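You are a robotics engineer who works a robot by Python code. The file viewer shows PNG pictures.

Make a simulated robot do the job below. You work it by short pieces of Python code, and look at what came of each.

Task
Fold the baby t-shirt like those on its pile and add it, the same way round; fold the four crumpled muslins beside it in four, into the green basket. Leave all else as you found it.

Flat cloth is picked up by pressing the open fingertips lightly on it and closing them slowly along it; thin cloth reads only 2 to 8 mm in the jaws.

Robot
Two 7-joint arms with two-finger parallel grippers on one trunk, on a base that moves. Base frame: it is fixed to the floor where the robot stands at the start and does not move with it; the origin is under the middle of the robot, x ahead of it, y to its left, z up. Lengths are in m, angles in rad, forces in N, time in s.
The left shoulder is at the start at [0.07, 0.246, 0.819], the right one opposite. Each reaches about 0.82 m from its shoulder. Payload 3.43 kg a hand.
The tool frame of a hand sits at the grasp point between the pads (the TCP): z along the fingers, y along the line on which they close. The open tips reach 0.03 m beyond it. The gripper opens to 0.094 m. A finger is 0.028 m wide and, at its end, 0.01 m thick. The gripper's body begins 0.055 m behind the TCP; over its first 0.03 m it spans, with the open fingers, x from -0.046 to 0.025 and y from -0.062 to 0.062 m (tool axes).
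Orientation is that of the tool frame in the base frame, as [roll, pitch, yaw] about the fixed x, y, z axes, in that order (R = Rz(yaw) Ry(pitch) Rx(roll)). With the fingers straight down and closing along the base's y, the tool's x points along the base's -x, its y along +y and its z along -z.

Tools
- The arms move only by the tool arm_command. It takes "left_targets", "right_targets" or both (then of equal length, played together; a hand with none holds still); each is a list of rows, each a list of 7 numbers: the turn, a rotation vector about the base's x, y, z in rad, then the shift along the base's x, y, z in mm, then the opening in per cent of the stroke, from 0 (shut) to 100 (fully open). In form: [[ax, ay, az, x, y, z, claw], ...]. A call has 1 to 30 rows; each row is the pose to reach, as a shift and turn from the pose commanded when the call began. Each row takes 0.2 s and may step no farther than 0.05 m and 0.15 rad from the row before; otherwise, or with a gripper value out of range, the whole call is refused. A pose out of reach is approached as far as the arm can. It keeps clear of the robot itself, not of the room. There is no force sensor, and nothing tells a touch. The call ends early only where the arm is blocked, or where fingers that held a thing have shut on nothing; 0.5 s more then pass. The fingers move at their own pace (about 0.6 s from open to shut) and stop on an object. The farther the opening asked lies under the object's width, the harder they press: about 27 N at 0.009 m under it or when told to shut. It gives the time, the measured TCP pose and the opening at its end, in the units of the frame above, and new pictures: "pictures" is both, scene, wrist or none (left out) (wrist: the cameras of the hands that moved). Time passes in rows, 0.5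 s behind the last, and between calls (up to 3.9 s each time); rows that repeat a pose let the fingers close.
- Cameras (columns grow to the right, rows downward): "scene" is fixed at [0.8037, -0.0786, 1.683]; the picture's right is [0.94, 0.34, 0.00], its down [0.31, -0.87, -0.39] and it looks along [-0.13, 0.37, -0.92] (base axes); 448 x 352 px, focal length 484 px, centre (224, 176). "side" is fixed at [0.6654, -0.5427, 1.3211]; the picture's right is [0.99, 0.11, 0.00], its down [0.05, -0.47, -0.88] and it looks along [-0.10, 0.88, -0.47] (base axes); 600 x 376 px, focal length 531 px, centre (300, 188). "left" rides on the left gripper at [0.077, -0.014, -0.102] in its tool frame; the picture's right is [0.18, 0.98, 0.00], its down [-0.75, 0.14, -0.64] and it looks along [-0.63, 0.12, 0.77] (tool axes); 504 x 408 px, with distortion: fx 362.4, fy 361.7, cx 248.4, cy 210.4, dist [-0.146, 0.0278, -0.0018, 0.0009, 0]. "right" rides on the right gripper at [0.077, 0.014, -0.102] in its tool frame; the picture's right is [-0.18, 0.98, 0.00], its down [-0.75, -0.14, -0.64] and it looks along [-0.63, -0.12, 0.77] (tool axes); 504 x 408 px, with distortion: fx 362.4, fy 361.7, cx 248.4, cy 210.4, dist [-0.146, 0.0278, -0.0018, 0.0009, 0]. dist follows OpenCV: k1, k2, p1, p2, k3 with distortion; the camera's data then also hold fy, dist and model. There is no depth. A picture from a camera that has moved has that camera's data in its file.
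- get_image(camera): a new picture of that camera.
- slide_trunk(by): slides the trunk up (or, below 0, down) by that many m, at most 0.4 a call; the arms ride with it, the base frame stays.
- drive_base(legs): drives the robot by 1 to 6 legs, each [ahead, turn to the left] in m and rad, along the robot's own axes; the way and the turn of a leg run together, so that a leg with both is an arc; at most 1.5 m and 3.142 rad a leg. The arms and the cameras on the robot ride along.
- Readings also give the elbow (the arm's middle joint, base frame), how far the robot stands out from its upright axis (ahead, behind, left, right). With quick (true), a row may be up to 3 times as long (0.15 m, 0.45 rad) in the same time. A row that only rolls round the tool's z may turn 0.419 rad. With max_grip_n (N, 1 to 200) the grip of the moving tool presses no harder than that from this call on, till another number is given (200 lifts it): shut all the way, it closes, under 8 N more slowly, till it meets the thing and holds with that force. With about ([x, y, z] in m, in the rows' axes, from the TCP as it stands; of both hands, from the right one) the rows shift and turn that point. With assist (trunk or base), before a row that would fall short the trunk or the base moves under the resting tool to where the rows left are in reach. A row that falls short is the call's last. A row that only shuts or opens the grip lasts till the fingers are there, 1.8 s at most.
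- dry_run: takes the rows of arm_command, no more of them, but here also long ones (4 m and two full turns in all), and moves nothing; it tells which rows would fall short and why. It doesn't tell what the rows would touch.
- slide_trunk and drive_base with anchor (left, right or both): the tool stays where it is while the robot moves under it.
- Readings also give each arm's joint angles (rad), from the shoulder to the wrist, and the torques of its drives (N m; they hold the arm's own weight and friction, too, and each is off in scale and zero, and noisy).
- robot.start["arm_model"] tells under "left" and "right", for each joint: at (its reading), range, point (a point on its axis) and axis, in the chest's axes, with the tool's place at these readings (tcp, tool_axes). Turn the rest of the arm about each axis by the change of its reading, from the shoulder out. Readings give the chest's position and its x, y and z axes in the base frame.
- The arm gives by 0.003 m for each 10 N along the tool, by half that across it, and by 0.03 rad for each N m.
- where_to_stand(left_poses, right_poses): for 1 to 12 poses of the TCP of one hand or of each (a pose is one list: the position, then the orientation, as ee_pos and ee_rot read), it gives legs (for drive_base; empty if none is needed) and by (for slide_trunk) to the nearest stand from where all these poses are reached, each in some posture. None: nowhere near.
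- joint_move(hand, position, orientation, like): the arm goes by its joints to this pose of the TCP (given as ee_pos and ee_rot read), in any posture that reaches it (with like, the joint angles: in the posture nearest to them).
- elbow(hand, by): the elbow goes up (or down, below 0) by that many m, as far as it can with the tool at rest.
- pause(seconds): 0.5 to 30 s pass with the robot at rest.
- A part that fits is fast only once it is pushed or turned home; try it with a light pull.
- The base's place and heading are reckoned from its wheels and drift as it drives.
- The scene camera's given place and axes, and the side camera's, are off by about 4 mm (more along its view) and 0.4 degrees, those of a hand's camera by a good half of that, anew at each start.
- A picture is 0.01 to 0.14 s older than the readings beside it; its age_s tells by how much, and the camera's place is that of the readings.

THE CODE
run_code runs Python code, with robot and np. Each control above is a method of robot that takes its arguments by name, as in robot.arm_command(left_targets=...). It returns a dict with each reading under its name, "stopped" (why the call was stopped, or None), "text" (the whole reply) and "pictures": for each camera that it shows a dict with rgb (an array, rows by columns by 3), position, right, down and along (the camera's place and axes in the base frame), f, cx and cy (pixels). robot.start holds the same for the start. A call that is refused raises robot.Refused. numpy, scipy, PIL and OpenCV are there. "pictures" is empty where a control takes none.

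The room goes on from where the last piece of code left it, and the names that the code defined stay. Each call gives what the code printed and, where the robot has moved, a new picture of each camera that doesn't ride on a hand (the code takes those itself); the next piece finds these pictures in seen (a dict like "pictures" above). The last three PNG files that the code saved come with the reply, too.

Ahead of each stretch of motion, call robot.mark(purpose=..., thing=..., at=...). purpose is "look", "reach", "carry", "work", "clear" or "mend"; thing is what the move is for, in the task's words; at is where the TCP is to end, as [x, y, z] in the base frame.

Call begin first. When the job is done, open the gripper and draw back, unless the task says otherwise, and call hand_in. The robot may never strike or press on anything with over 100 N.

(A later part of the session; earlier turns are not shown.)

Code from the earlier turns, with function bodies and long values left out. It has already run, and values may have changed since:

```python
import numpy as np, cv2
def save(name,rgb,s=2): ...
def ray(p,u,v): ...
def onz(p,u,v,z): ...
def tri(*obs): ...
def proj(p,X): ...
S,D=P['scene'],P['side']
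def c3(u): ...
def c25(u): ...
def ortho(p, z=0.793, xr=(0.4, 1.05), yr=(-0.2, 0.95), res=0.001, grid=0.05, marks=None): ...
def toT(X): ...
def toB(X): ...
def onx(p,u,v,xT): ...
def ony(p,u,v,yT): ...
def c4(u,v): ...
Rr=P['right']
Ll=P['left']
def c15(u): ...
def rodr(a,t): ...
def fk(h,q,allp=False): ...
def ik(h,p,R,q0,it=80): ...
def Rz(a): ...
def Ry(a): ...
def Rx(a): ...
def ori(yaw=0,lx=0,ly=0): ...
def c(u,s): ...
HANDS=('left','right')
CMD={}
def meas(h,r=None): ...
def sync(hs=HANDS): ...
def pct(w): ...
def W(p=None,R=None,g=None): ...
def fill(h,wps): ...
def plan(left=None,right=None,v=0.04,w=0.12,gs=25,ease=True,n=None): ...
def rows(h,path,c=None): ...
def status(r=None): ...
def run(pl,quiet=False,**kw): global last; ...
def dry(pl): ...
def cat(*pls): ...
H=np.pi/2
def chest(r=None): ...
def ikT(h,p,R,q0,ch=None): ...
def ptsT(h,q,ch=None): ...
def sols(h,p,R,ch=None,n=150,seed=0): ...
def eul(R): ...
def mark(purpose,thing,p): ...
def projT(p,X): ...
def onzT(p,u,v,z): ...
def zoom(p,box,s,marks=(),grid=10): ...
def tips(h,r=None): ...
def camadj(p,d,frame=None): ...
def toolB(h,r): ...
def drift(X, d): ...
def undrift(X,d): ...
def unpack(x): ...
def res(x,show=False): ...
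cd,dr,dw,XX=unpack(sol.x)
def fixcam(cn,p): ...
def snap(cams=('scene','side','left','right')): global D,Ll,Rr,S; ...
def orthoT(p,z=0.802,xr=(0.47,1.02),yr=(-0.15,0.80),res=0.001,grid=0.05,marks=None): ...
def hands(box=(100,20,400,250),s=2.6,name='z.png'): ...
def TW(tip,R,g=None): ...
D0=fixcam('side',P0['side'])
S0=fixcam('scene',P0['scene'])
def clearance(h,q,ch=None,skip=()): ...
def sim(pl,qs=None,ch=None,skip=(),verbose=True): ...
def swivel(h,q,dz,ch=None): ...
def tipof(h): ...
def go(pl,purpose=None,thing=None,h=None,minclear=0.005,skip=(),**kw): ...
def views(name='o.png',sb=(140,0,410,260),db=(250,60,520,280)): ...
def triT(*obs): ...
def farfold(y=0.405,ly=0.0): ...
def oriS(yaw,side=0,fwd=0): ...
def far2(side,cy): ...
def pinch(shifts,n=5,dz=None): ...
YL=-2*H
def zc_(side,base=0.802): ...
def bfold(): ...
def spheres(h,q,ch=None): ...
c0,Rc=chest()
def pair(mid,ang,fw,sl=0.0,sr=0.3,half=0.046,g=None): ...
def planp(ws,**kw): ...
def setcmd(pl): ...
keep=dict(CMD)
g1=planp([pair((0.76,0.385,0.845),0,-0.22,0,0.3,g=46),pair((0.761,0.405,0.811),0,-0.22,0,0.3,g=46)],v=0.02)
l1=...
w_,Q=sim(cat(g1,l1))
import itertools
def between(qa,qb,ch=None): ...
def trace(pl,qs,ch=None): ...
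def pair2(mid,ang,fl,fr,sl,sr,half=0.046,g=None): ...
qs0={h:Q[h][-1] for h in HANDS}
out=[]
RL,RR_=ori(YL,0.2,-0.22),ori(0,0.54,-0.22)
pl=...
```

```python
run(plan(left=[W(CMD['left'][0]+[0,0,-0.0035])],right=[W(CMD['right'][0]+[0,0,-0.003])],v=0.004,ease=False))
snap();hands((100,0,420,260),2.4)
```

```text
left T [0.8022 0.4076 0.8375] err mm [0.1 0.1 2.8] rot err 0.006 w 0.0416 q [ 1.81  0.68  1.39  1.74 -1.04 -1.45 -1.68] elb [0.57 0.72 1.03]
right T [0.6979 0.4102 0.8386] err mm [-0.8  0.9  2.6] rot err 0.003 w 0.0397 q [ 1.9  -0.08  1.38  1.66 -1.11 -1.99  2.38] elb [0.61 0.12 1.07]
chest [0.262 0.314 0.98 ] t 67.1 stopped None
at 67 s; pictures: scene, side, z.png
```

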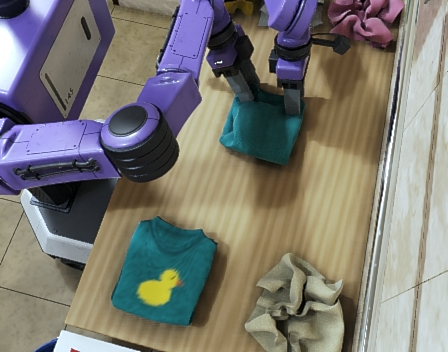

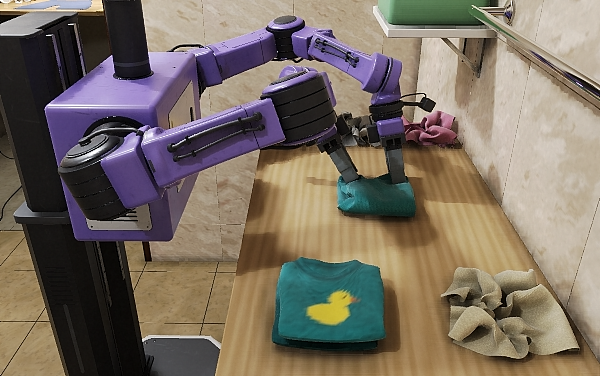

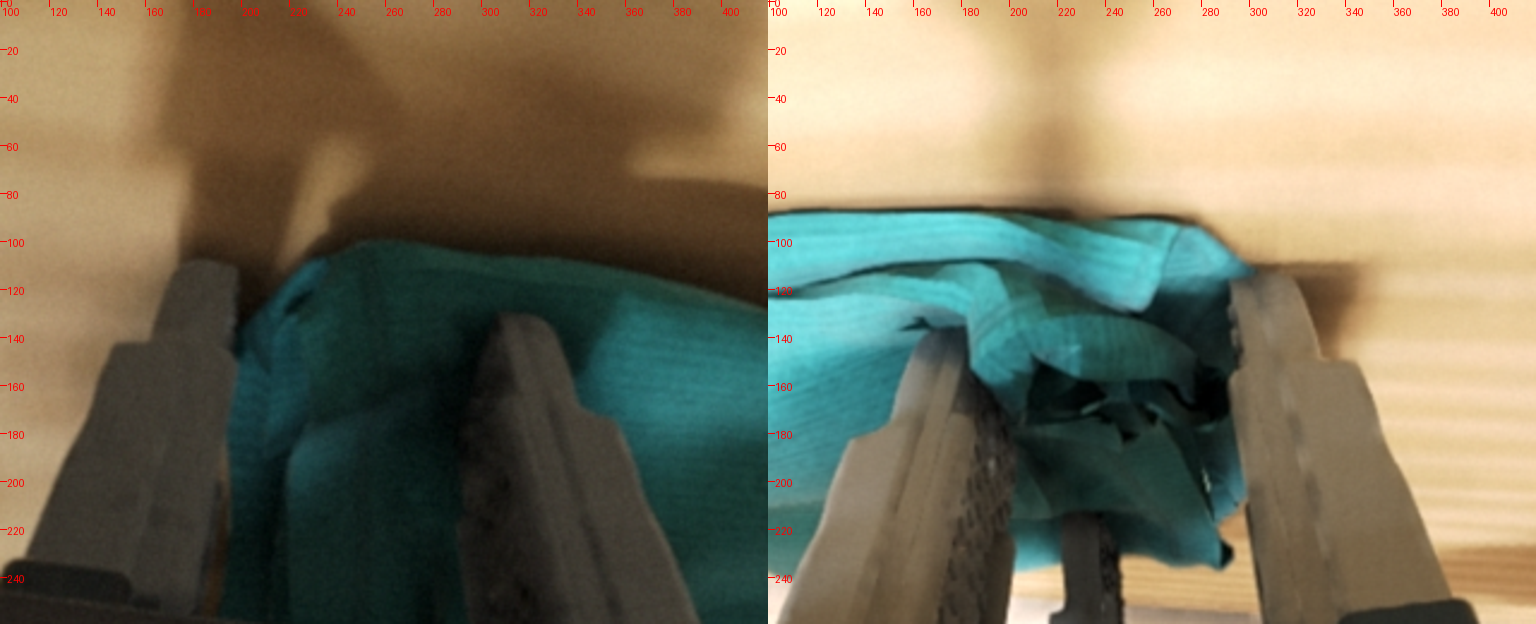

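```python
pl={}
for h,(yaw,side) in {'left':(YL,0.2),'right':(0,0.54)}.items():
    t0=tipof(h);g0=CMD[h][2];n=7
    pl[h]=[TW(t0+np.array([0,-0.012,-0.0012])*min(i/n,1),ori(yaw,side,-0.22-0.10*min(i/n,1)),g0*(1-max(i-1,0)/n)) for i in range(1,n+2)]
go(pl,'work','baby t-shirt')
snap();hands((100,0,420,260),2.4);views(sb=(190,40,330,190),db=(310,120,450,240))
```

```text
left end q [ 1.76  0.71  1.42  1.75 -1.05 -1.35 -1.74] max ik err 0.0 elbow [0.57 0.73 1.02] clear (0.027, 'shelf', 'wrist', 0)
right end q [ 1.92 -0.12  1.33  1.62 -1.03 -2.05  2.39] max ik err 0.0 elbow [0.6  0.13 1.07] clear (0.045, 'table', 'body', 6)
between arms (0.022, 'box', 'box', 0)
left T [0.8012 0.3995 0.8359] err mm [-0.9  1.2  3.2] rot err 0.004 w 0.008 q [ 1.77  0.71  1.42  1.75 -1.05 -1.35 -1.74] elb [0.57 0.73 1.02]
right T [0.6984 0.4019 0.8382] err mm [-0.4  1.9  4.1] rot err 0.006 w 0.007 q [ 1.92 -0.12  1.34  1.62 -1.03 -2.06  2.4 ] elb [0.6  0.13 1.07]
chest [0.261 0.315 0.981] t 74.0 stopped None
at 74 s; pictures: scene, side, z.png, o.png
```

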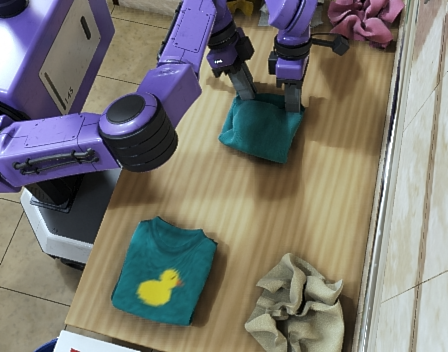

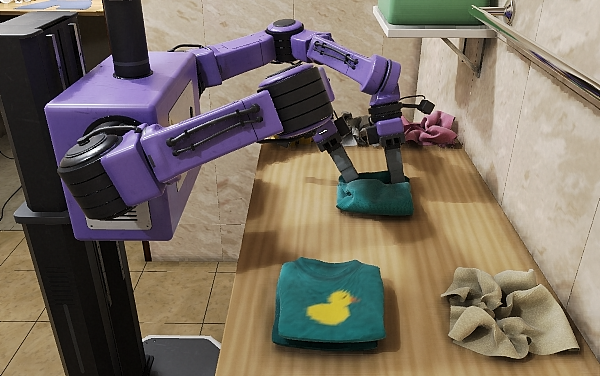

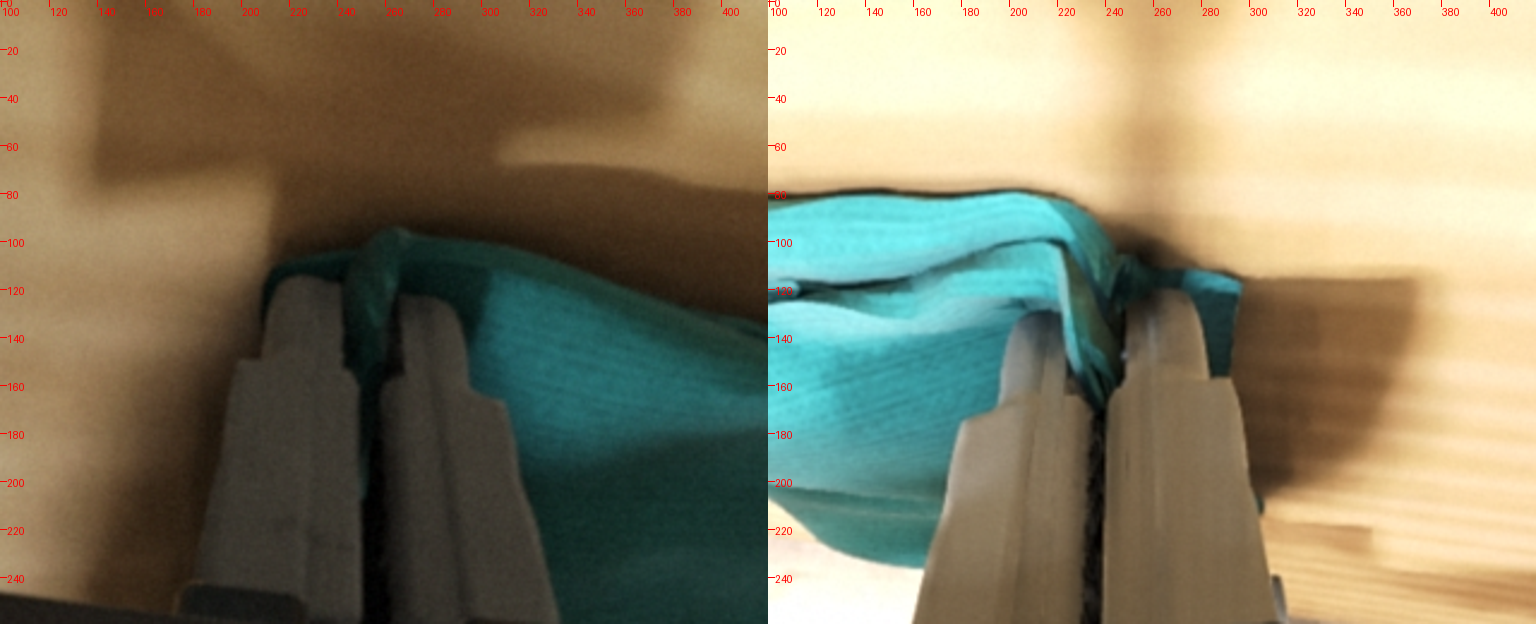

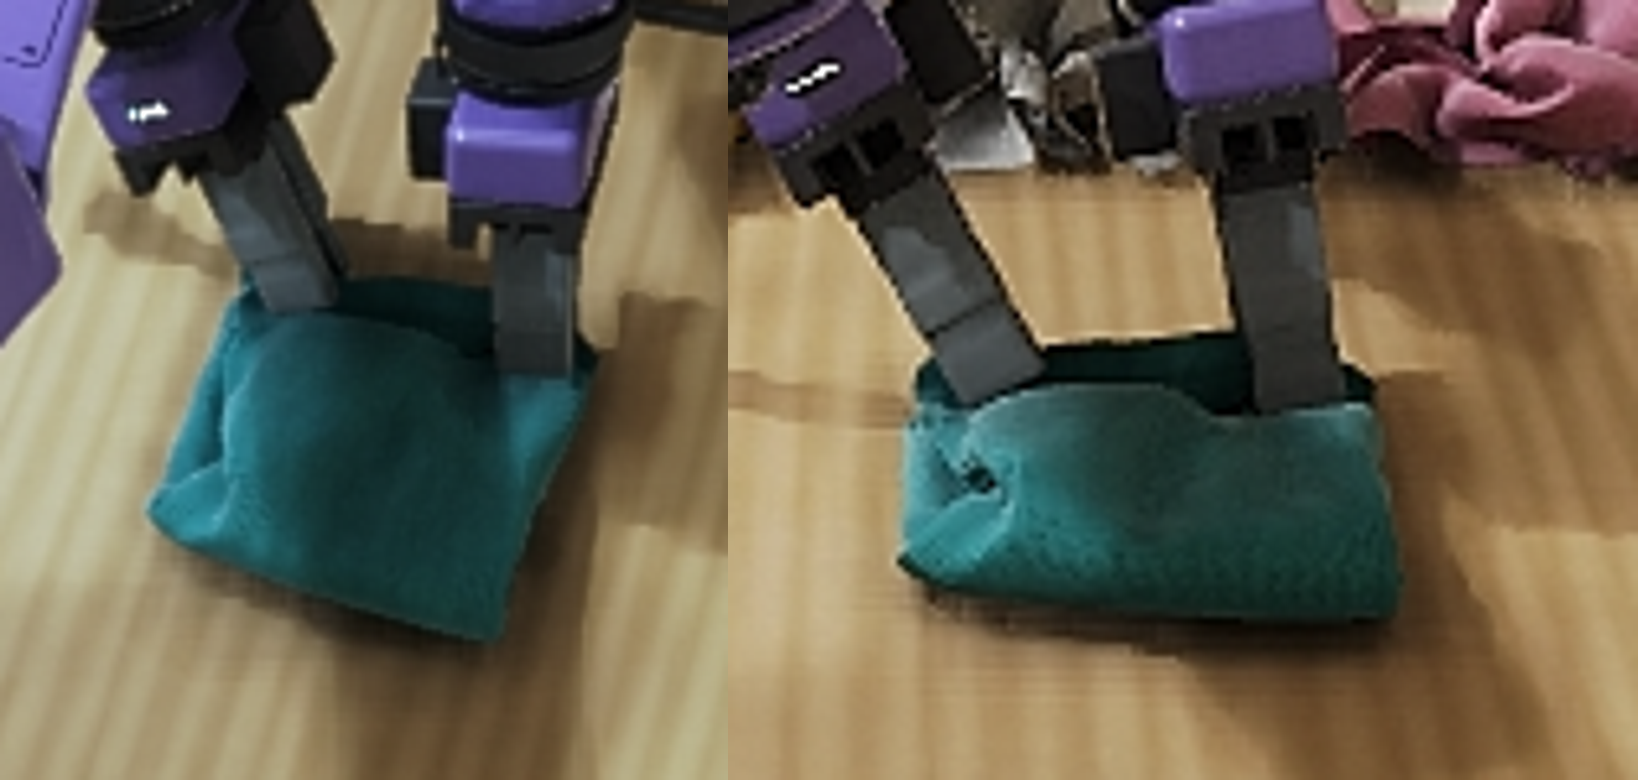

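```python
pl=planp([pair((0.757,0.378,0.835),0,-0.25,-0.2,0.54,half=0.047),pair((0.735,0.345,0.885),0.1,-0.15,-0.16,0.5,half=0.047)],v=0.02)
go(pl,'carry','baby t-shirt')
snap();hands((60,0,460,300),1.95);views(sb=(170,20,330,200),db=(290,90,450,250))
```

```text
left end q [ 2.01  0.48  1.38  1.66 -0.79 -1.64 -1.41] max ik err 0.0 elbow [0.58 0.67 1.09] clear (0.013, 'shelf', 'fore', 2)
right end q [ 1.99  0.25  1.53  1.97 -1.   -2.01  2.27] max ik err 0.0 elbow [0.6  0.03 1.1 ] clear (0.059, 'table', 'body', 0)
between arms (0.021, 'box', 'box', 4)
left T [0.7767 0.3542 0.9149] err mm [0.1 0.5 0.6] rot err 0.006 w 0.0051 q [ 2.02  0.48  1.38  1.66 -0.79 -1.64 -1.41] elb [0.58 0.67 1.09]
right T [0.6734 0.3438 0.911 ] err mm [-0.1  0.7 -0. ] rot err 0.001 w 0.0067 q [ 1.99  0.25  1.53  1.97 -0.99 -2.02  2.28] elb [0.6  0.03 1.1 ]
chest [0.263 0.315 0.98 ] t 75.8 stopped None
at 76 s; pictures: scene, side, z.png, o.png
```

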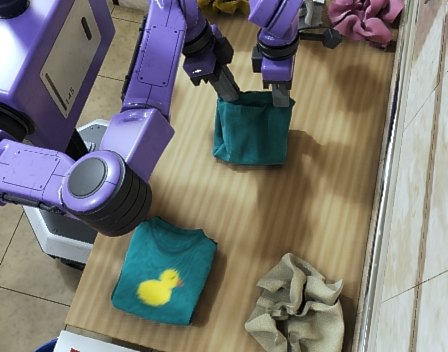

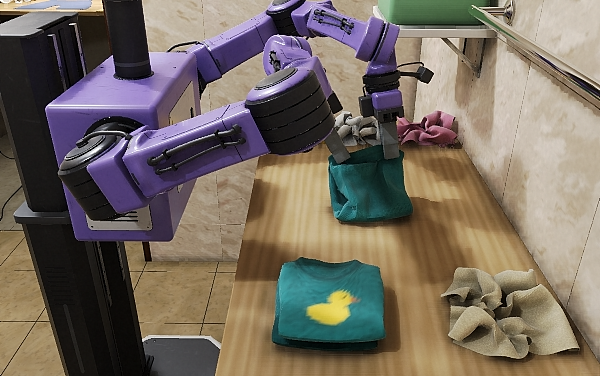

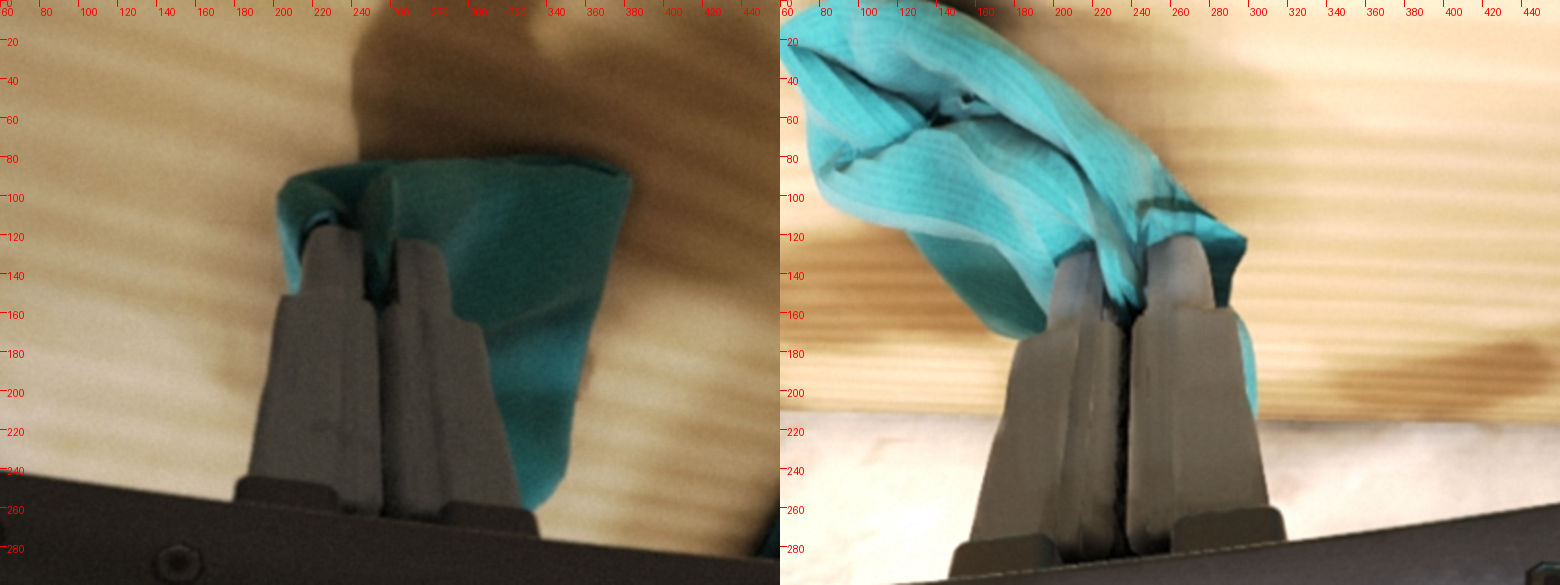

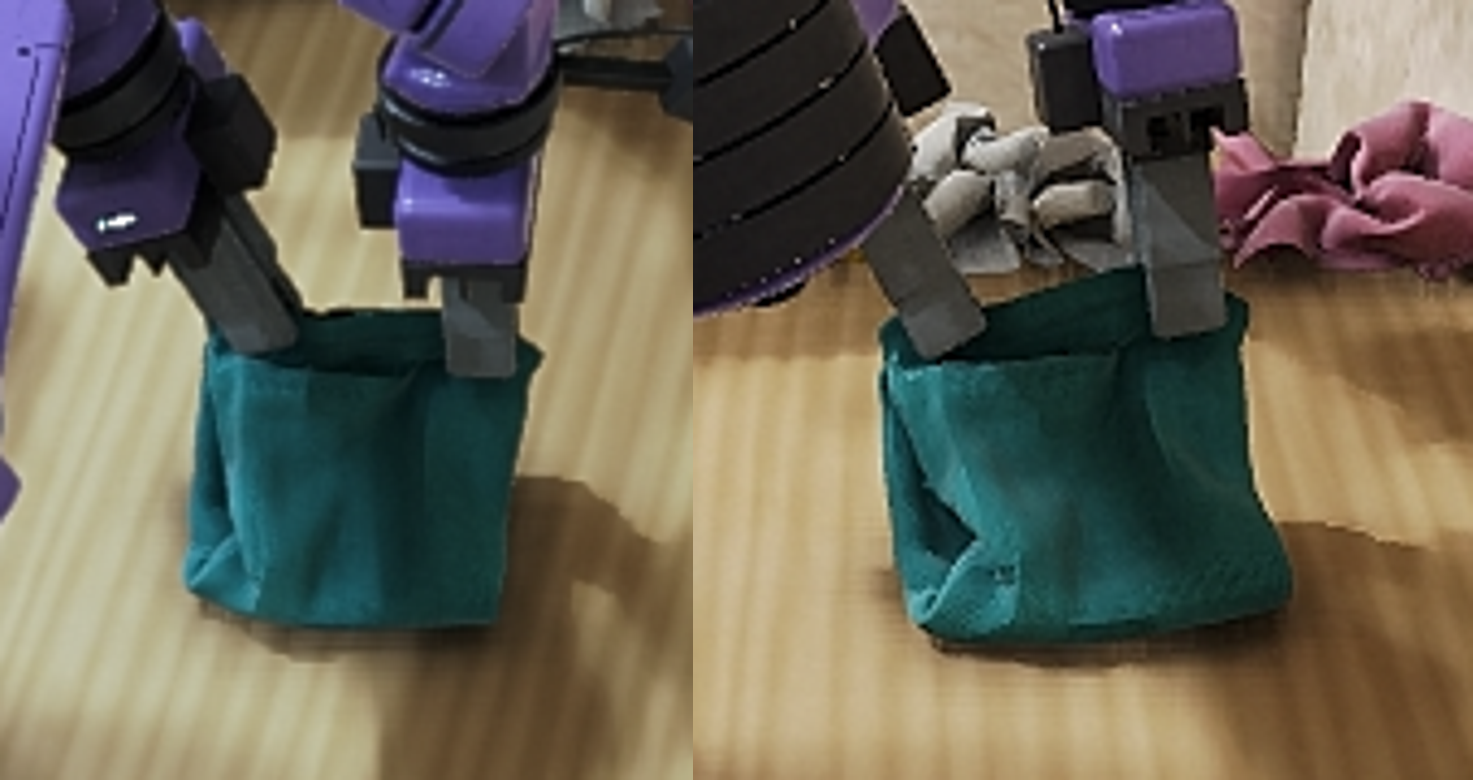

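```python
pl=planp([pair((0.705,0.315,0.945),0.35,-0.03,-0.03,0.38,half=0.047),pair((0.685,0.29,0.99),0.95,0.05,0.12,0.24,half=0.047),pair((0.67,0.26,1.005),H+0.35,0.15,0.17,0.22,half=0.047)],v=0.025,w=0.11)
go(pl,'carry','baby t-shirt')
snap();hands((0,0,504,300),1.55);views(sb=(100,20,330,280),db=(240,20,480,270))
```

```text
left end q [ 2.68  0.29  1.    1.66  0.13 -1.6   0.21] max ik err 0.0002 elbow [0.47 0.62 1.23] clear (0.044, 'shelf', 'fore', 0)
right end q [ 1.79  0.58  1.98  1.6   0.11 -2.71  0.5 ] max ik err 0.0 elbow [ 0.58 -0.07  1.05] clear (0.125, 'pile', 'elbow', 14)
between arms (0.019, 'box', 'box', 5)
left T [0.6565 0.3109 1.034 ] err mm [ 0.1  0.5 -0.2] rot err 0.007 w 0.0051 q [ 2.68  0.29  1.    1.66  0.12 -1.61  0.21] elb [0.47 0.62 1.23]
right T [0.6922 0.2125 1.0342] err mm [-0.4  1.2  0.3] rot err 0.005 w 0.0061 q [ 1.92  0.6   1.82  1.6   0.03 -2.52  0.29] elb [ 0.57 -0.07  1.07]
chest [0.263 0.314 0.98 ] t 83.3 stopped None
at 83 s; pictures: scene, side, z.png, o.png
```

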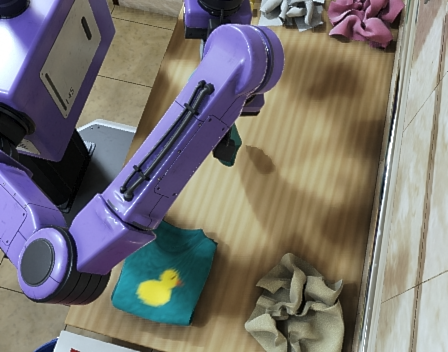

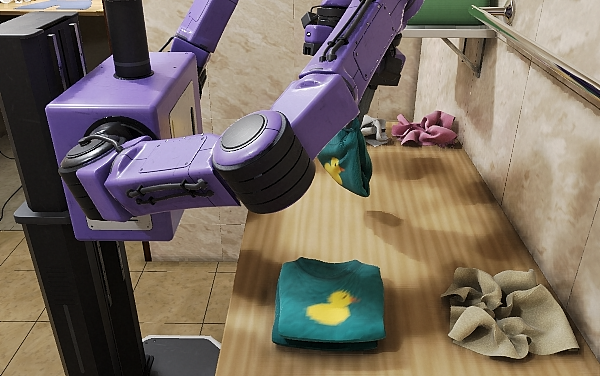

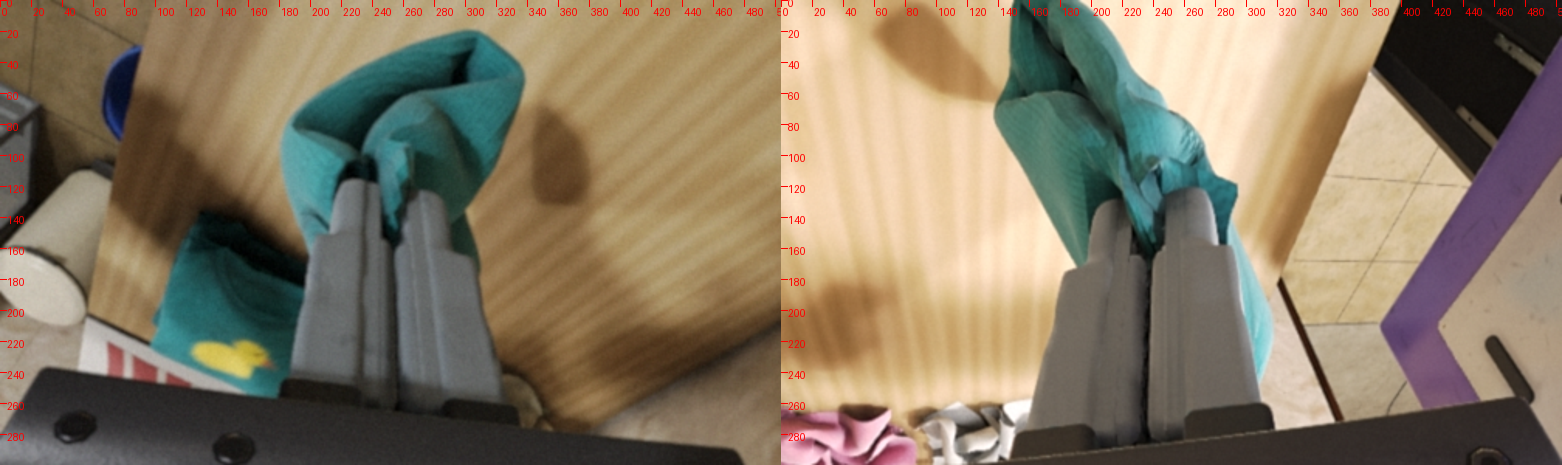

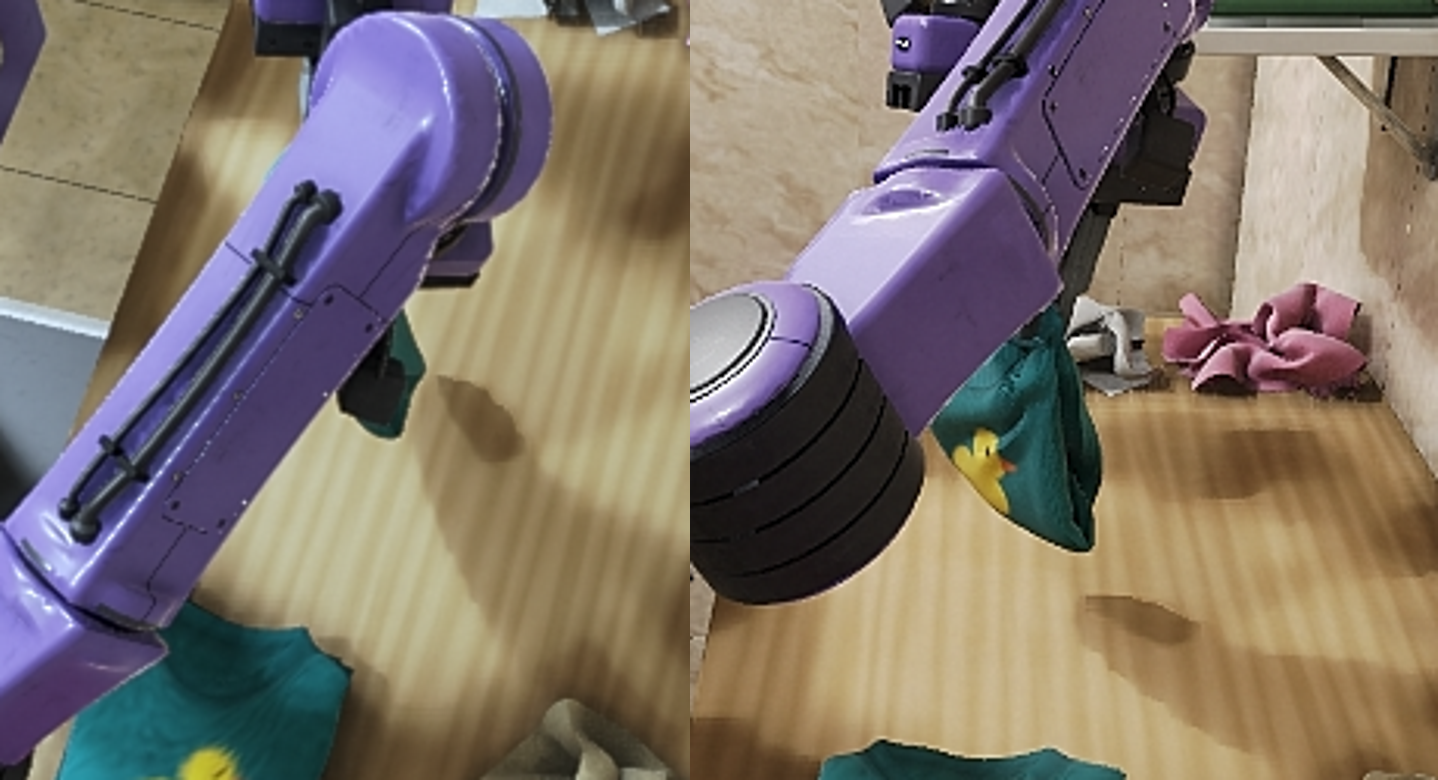

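```python
mark('carry','baby t-shirt',(0.64,0.15,1.03))
last=robot.drive_base(legs=[[0,-0.30]]);sync();status()
def lay(fl=1.0,fr=0.4,sl=0.2,sr=0.33):
    return planp([pair2((0.65,0.08,1.005),2.3,0.45,0.25,sl,0.28,0.047),pair2((0.654,-0.01,1.0),2.9,0.8,0.35,sl,sr,0.047),pair2((0.654,-0.065,0.985),2*H,fl,fr,sl,sr,0.047)],v=0.025,w=0.11)
pl=lay();sim(pl);dry(pl);print(tipof('left'),tipof('right'))
```

```text
left T [0.6391 0.1967 1.0346] err mm [0. 0. 0.] rot err 0.0 w 0.0051 q [ 2.68  0.29  1.    1.66  0.12 -1.61  0.21] elb [0.55 0.55 1.23]
right T [0.6445 0.0921 1.0342] err mm [0. 0. 0.] rot err 0.0 w 0.0061 q [ 1.91  0.61  1.82  1.6   0.03 -2.52  0.29] elb [ 0.45 -0.15  1.07]
chest [0.263 0.315 0.98 ] t 84.9 stopped None
left end q [ 2.76 -0.21  0.94  1.68  0.33 -0.08  0.85] max ik err 0.0 elbow [0.49 0.42 1.23] clear (0.129, 'pile', 'body', 17)
right end q [ 2.26  0.37  1.04  1.2   0.1  -2.83 -1.56] max ik err 0.0001 elbow [ 0.45 -0.08  1.15] clear (0.065, 'rail', 'cam', 13)
between arms (0.026, 'box', 'box', 0)
18 rows: every row is in reach
[0.63499998 0.19147736 1.00535327] [0.63971073 0.09828521 1.00524208]
at 85 s; pictures: scene, side
```

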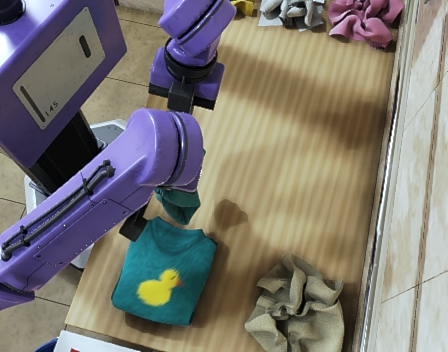

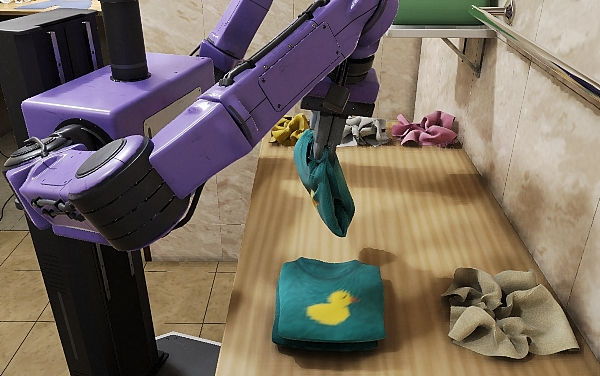

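```python
pl=planp([pair2((0.65,0.08,1.005),2.3,0.4,0.25,0.18,0.28,0.047),pair2((0.654,0.0,1.0),2.9,0.68,0.4,0.18,0.32,0.047),pair2((0.654,-0.05,0.99),2*H,0.85,0.48,0.18,0.32,0.047)],v=0.025,w=0.11)
go(pl,'carry','baby t-shirt')
snap();hands((0,0,504,300),1.55);views(sb=(60,140,280,352),db=(220,130,460,376))
```

```text
left end q [ 2.86 -0.25  0.89  1.62  0.36 -0.36  1.04] max ik err 0.0002 elbow [0.46 0.41 1.24] clear (0.148, 'basket', 'fore', 0)
right end q [ 2.29  0.32  1.02  1.23  0.09 -2.83 -1.53] max ik err 0.0002 elbow [ 0.45 -0.07  1.15] clear (0.064, 'rail', 'cam', 13)
between arms (0.007, 'body', 'fore', 16)
left T [ 0.6022 -0.0284  1.0095] err mm [-0.  -0.9  0.1] rot err 0.002 w 0.0051 q [ 2.85 -0.24  0.9   1.61  0.3  -0.36  1.09] elb [0.47 0.42 1.24]
right T [ 0.7099 -0.0371  1.0148] err mm [-0.2 -0.7 -0.3] rot err 0.005 w 0.0058 q [ 2.34  0.29  0.94  1.24  0.02 -2.69 -1.67] elb [ 0.45 -0.06  1.16]
chest [0.263 0.314 0.98 ] t 93.2 stopped None
at 93 s; pictures: scene, side, z.png, o.png
```

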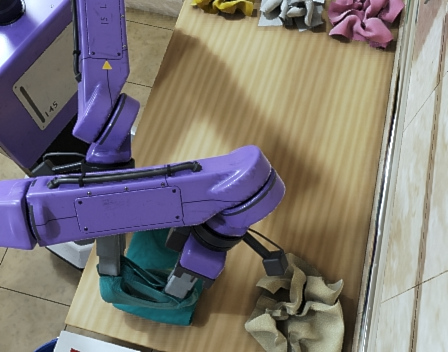

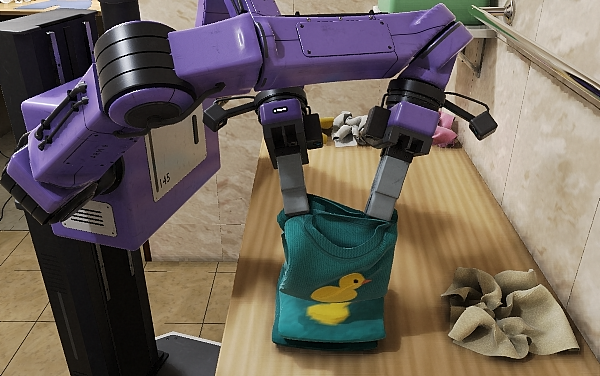

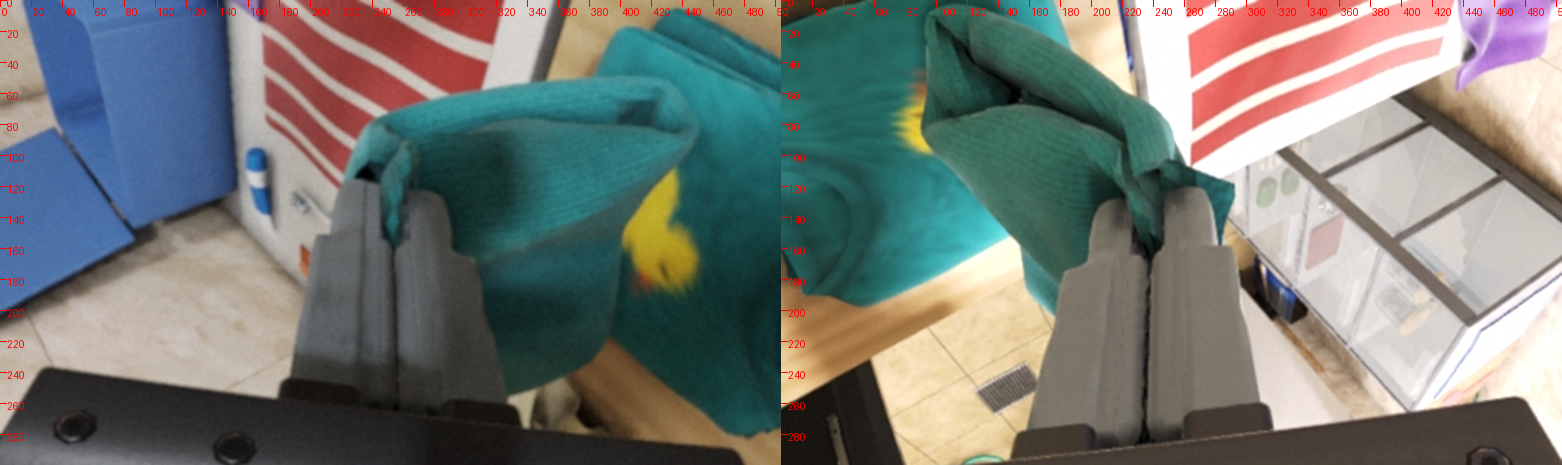

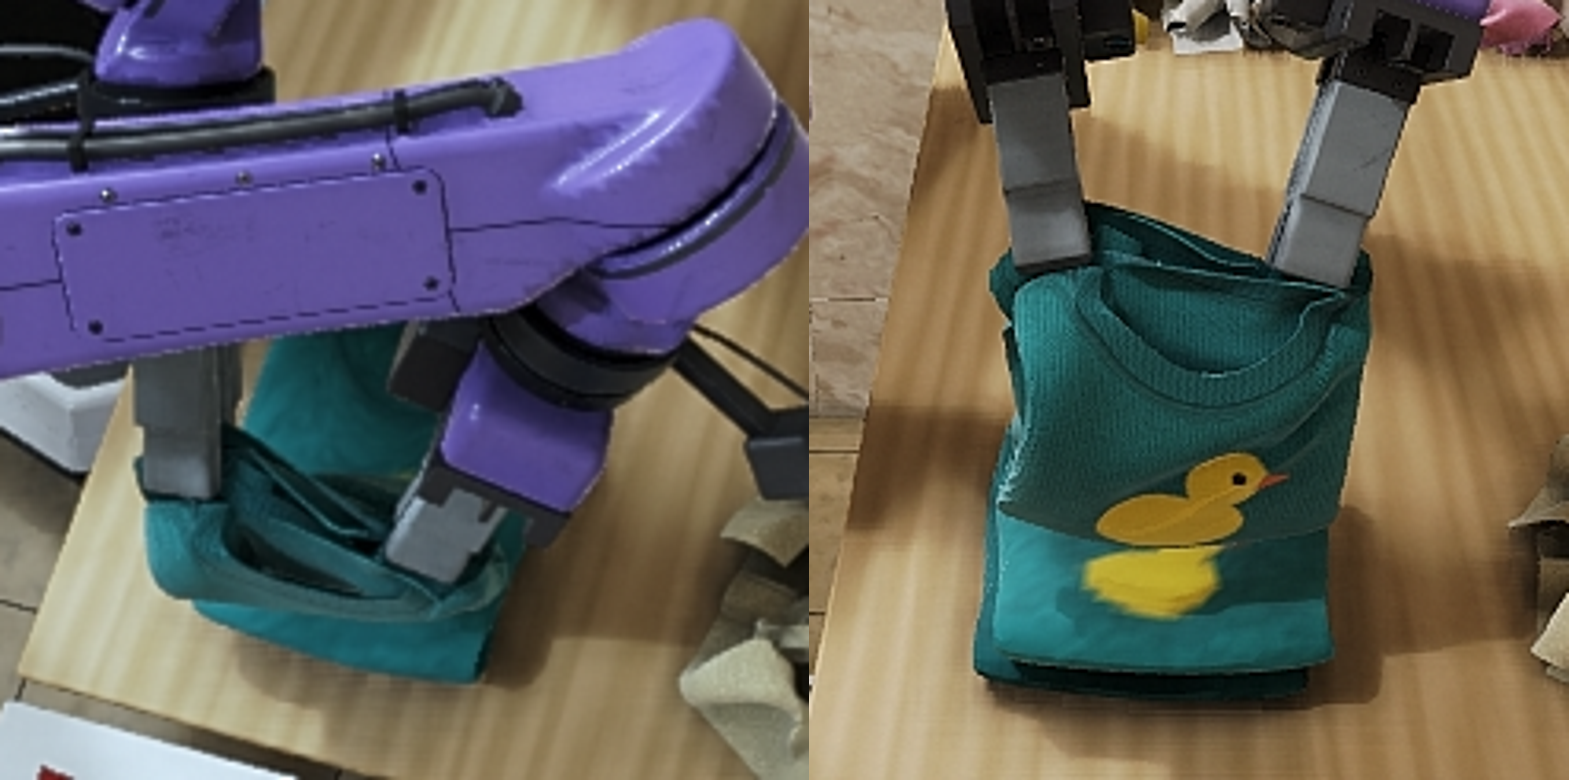

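```python
print('near bottom',triT((D,280.3,290.9),(Ll,440,60)),triT((D,280.3,290.9),(Ll,450,85)))
print('far bottom',triT((D,386.6,295.6),(Ll,393,225)),triT((D,386.6,295.6),(Rr,100,10)))
print('neck far',triT((D,220+(1350-809)/3.17,130+292/3.17),(Rr,292,118)))
print('pile corner via hand cam',triT((Ll,398,20),(D,277,337)), toT(XX['pile_bL']))
save('o.png',np.hstack([orthoT(S0,0.834,(0.54,0.78),(-0.12,0.12),0.0004,0.02),orthoT(D0,0.834,(0.54,0.78),(-0.12,0.12),0.0004,0.02)]),1)
```

```text
near bottom (array([ 0.5841, -0.0345,  0.866 ]), [0.0014, 0.0014]) (array([ 0.5891, -0.0253,  0.8619]), [0.0074, 0.0074])
far bottom (array([ 0.7287, -0.0137,  0.8418]), [0.0001, 0.0001]) (array([ 0.7221, -0.0333,  0.8599]), [0.003, 0.003])
neck far (array([ 0.714 , -0.0705,  0.9963]), [0.0001, 0.0001])
pile corner via hand cam (array([ 0.5835, -0.0839,  0.8323]), [0.0034, 0.0034]) [ 0.58044969 -0.07879094  0.82995188]
at 93 s; pictures: o.png
```

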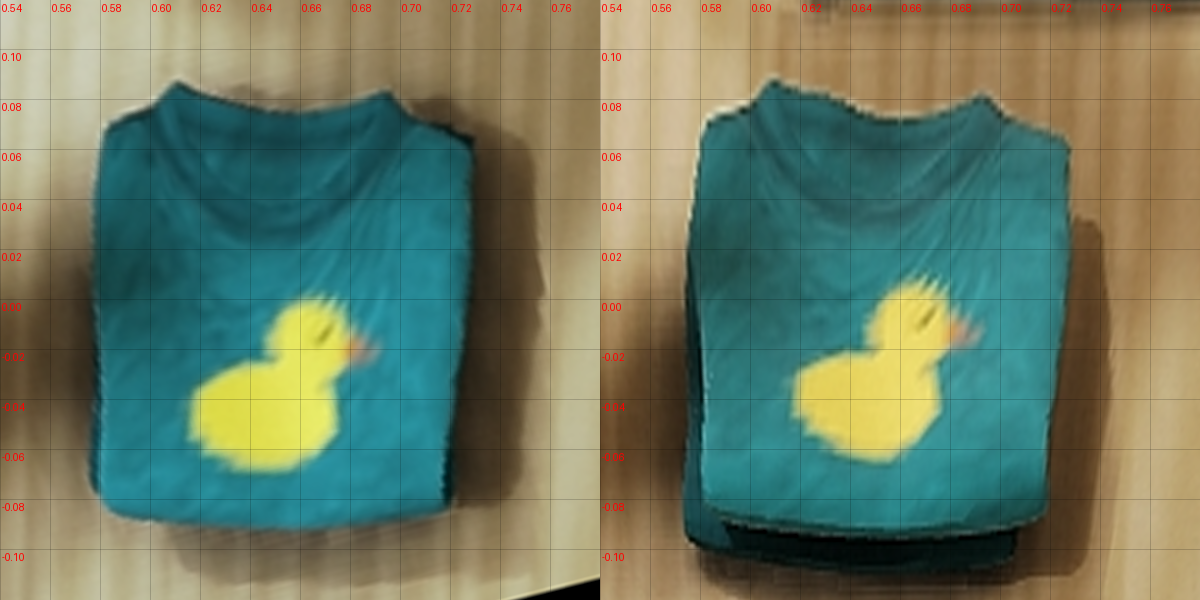

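```python
for y,fl,fr,sl,sr in [(-0.095,1.05,0.48,0.15,0.32),(-0.10,1.1,0.45,0.1,0.32),(-0.105,1.15,0.5,0.08,0.35),(-0.09,1.0,0.4,0.12,0.35)]:
    pl=planp([pair2((0.652,y,0.985),2*H,fl,fr,sl,sr,0.047)],v=0.02,w=0.1);print(y,fl,fr);sim(pl);dry(pl)
```

```text
-0.095 1.05 0.48
left end q [ 2.65 -0.23  0.97  1.58  0.21 -0.07  0.92] max ik err 0.0 elbow [0.51 0.4  1.22] clear (0.126, 'pile', 'body', 2)
right end q [ 2.3   0.38  0.96  1.24 -0.06 -2.71 -1.72] max ik err 0.0 elbow [ 0.44 -0.09  1.15] clear (0.073, 'rail', 'cam', 0)
between arms (0.015, 'body', 'fore', 0)
3 rows: every row is in reach
-0.1 1.1 0.45
left end q [ 2.55 -0.19  1.01  1.57  0.18 -0.03  0.86] max ik err 0.0 elbow [0.54 0.41 1.2 ] clear (0.122, 'pile', 'body', 2)
right end q [ 2.29  0.4   0.97  1.22 -0.05 -2.72 -1.73] max ik err 0.0 elbow [ 0.44 -0.09  1.15] clear (0.073, 'rail', 'cam', 0)
between arms (0.017, 'body', 'fore', 0)
3 rows: every row is in reach
-0.105 1.15 0.5
left end q [ 2.47 -0.16  1.04  1.58  0.14  0.03  0.81] max ik err 0.0 elbow [0.56 0.41 1.19] clear (0.117, 'pile', 'body', 3)
right end q [ 2.3   0.37  0.93  1.21 -0.04 -2.75 -1.73] max ik err 0.0002 elbow [ 0.45 -0.08  1.15] clear (0.073, 'rail', 'cam', 0)
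between arms (0.015, 'body', 'fore', 0)
4 rows: every row is in reach
-0.09 1.0 0.4
left end q [ 2.66 -0.23  0.96  1.56  0.25 -0.17  0.96] max ik err 0.0 elbow [0.51 0.4  1.22] clear (0.132, 'pile', 'body', 2)
right end q [ 2.3   0.36  0.93  1.17  0.04 -2.73 -1.74] max ik err 0.0 elbow [ 0.45 -0.08  1.15] clear (0.072, 'rail', 'cam', 0)
between arms (0.015, 'body', 'fore', 0)
3 rows: every row is in reach
at 97 s; pictures: scene, side
```

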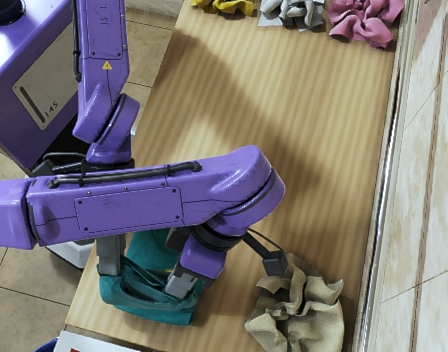

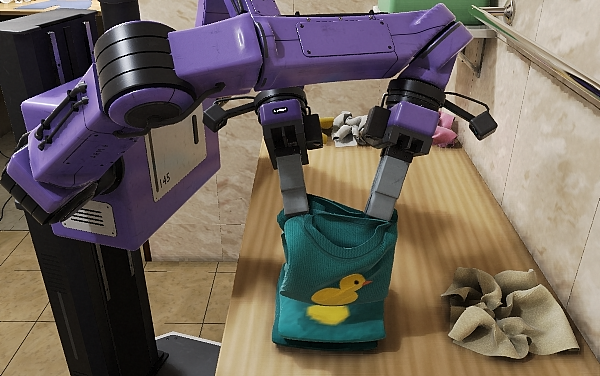

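```python
status()
pl=planp([pair2((0.652,-0.103,0.992),2*H,1.1,0.5,0.1,0.33,0.047),pair2((0.652,-0.100,0.975),2*H,1.1,0.5,0.1,0.33,0.047)],v=0.015,w=0.08)
go(pl,'carry','baby t-shirt')
snap();hands((0,0,504,300),1.55);views(sb=(60,140,280,352),db=(220,130,460,376))
```

```text
left T [ 0.6022 -0.0284  1.0095] err mm [-0.  -0.9  0.1] rot err 0.002 w 0.0051 q [ 2.85 -0.24  0.9   1.61  0.3  -0.36  1.09] elb [0.47 0.42 1.24]
right T [ 0.7099 -0.0371  1.0148] err mm [-0.2 -0.7 -0.3] rot err 0.005 w 0.0058 q [ 2.34  0.29  0.94  1.24  0.02 -2.69 -1.67] elb [ 0.45 -0.06  1.16]
chest [0.263 0.314 0.98 ] t 93.2 stopped None
left end q [ 2.53 -0.19  1.01  1.58  0.16 -0.    0.85] max ik err 0.0 elbow [0.54 0.4  1.2 ] clear (0.112, 'pile', 'body', 5)
right end q [ 2.28  0.39  0.97  1.25 -0.1  -2.71 -1.71] max ik err 0.0 elbow [ 0.45 -0.09  1.15] clear (0.072, 'rail', 'cam', 0)
between arms (0.011, 'body', 'fore', 0)
left T [ 0.6025 -0.0739  0.9884] err mm [-0.1 -0.5 -0.1] rot err 0.006 w 0.0054 q [ 2.53 -0.19  1.01  1.58  0.16 -0.    0.85] elb [0.54 0.4  1.2 ]
right T [ 0.7076 -0.0871  0.9996] err mm [-0.7 -1.2 -0.2] rot err 0.004 w 0.0058 q [ 2.38  0.32  0.77  1.26 -0.15 -2.46 -1.96] elb [ 0.44 -0.07  1.17]
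chest [0.263 0.314 0.98 ] t 98.9 stopped None
at 99 s; pictures: scene, side, z.png, o.png
```

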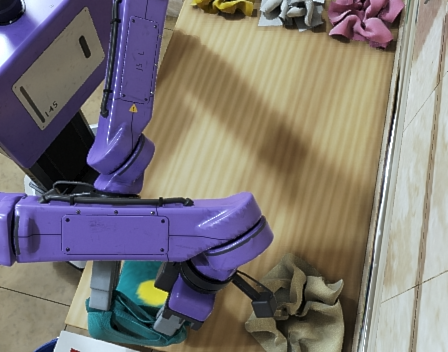

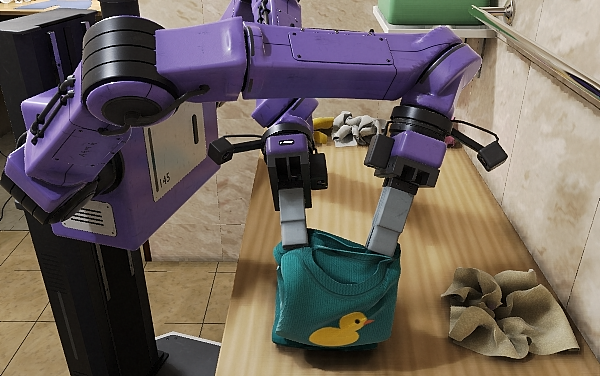

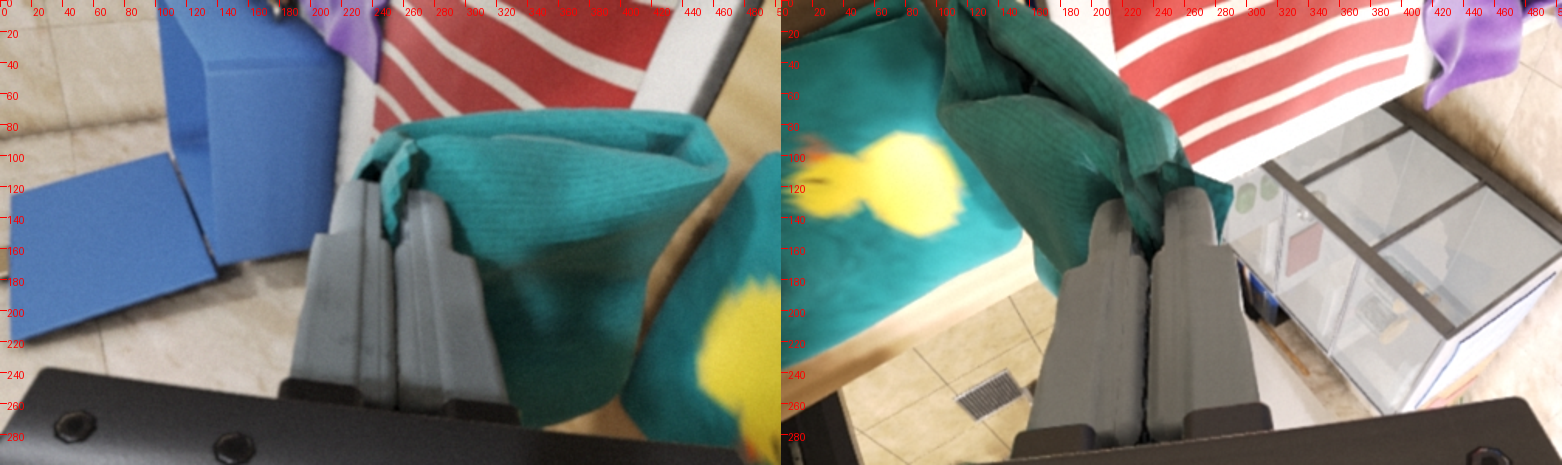

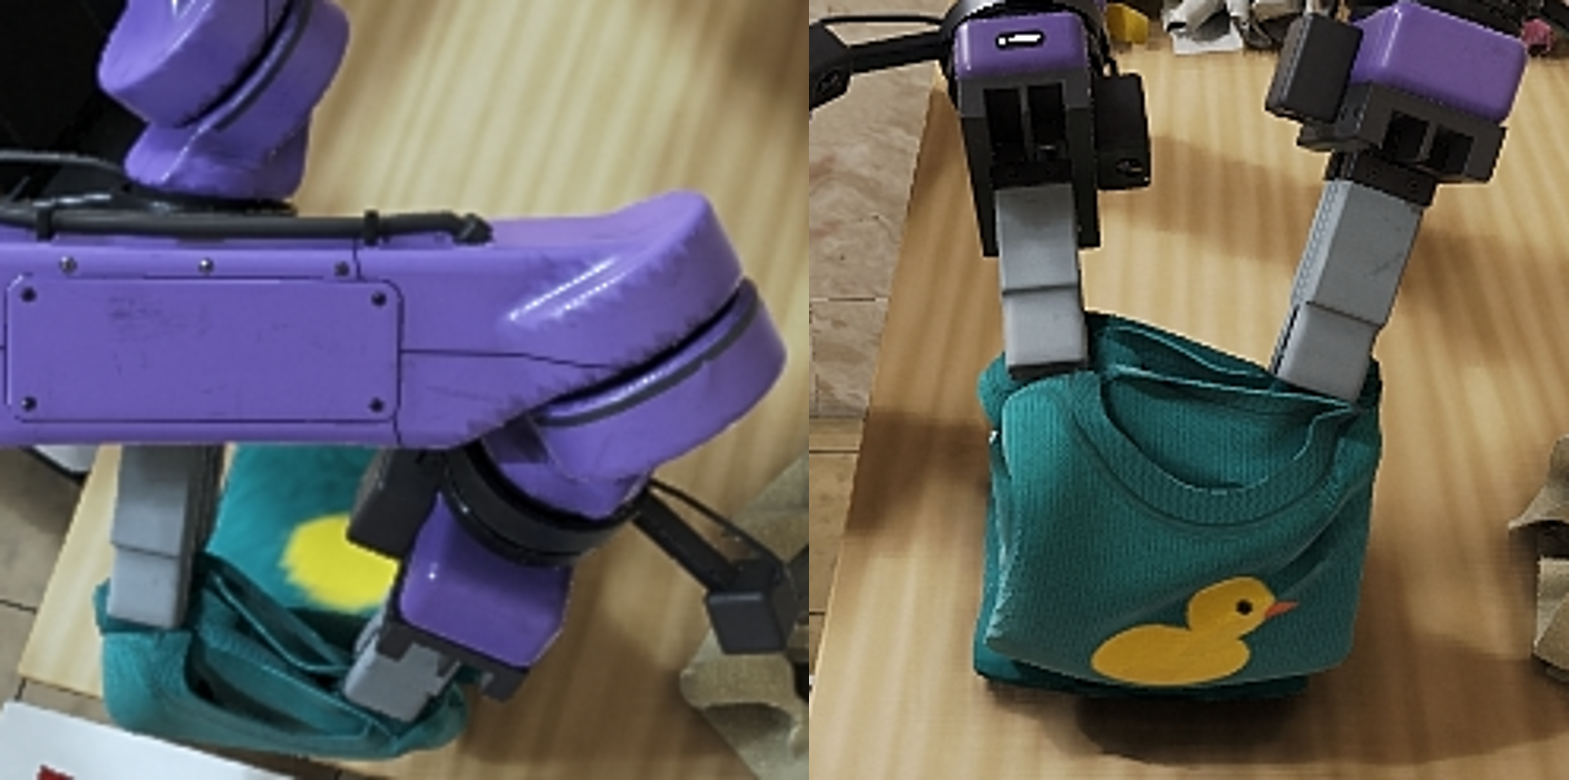

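```python
def lay(frs,sr):
    return planp([pair2((0.652,-0.072,0.962),2*H,1.08,frs[0],0.1,sr,0.047),pair2((0.652,-0.02,0.94),2*H,1.0,frs[1],0.14,sr,0.047),pair2((0.652,0.025,0.902),2*H,0.92,frs[2],0.18,sr,0.047),pair2((0.652,0.05,0.868),2*H,0.88,frs[3],0.2,sr,0.047)],v=0.018,w=0.08)
for frs,sr in [((0.5,0.55,0.6,0.65),0.33),((0.5,0.5,0.5,0.55),0.35)]:
    pl=lay(frs,sr);sim(pl);dry(pl)
```

```text
left end q [ 2.69 -0.01  0.86  2.14  0.07  0.21  0.76] max ik err 0.0 elbow [0.53 0.46 1.23] clear (0.065, 'pile', 'body', 9)
right end q [ 2.25 -0.03  0.8   1.36 -0.16 -2.26 -1.7 ] max ik err 0.0 elbow [0.49 0.02 1.15] clear (0.072, 'pile', 'body', 11)
between arms (0.038, 'body', 'fore', 0)
12 rows: every row is in reach
left end q [ 2.69 -0.01  0.86  2.14  0.07  0.21  0.76] max ik err 0.0 elbow [0.53 0.46 1.23] clear (0.065, 'pile', 'body', 9)
right end q [ 2.24  0.02  0.82  1.34 -0.13 -2.24 -1.74] max ik err 0.0 elbow [0.49 0.   1.15] clear (0.076, 'pile', 'body', 11)
between arms (0.037, 'body', 'fore', 0)
12 rows: every row is in reach
at 99 s; pictures: scene, side
```

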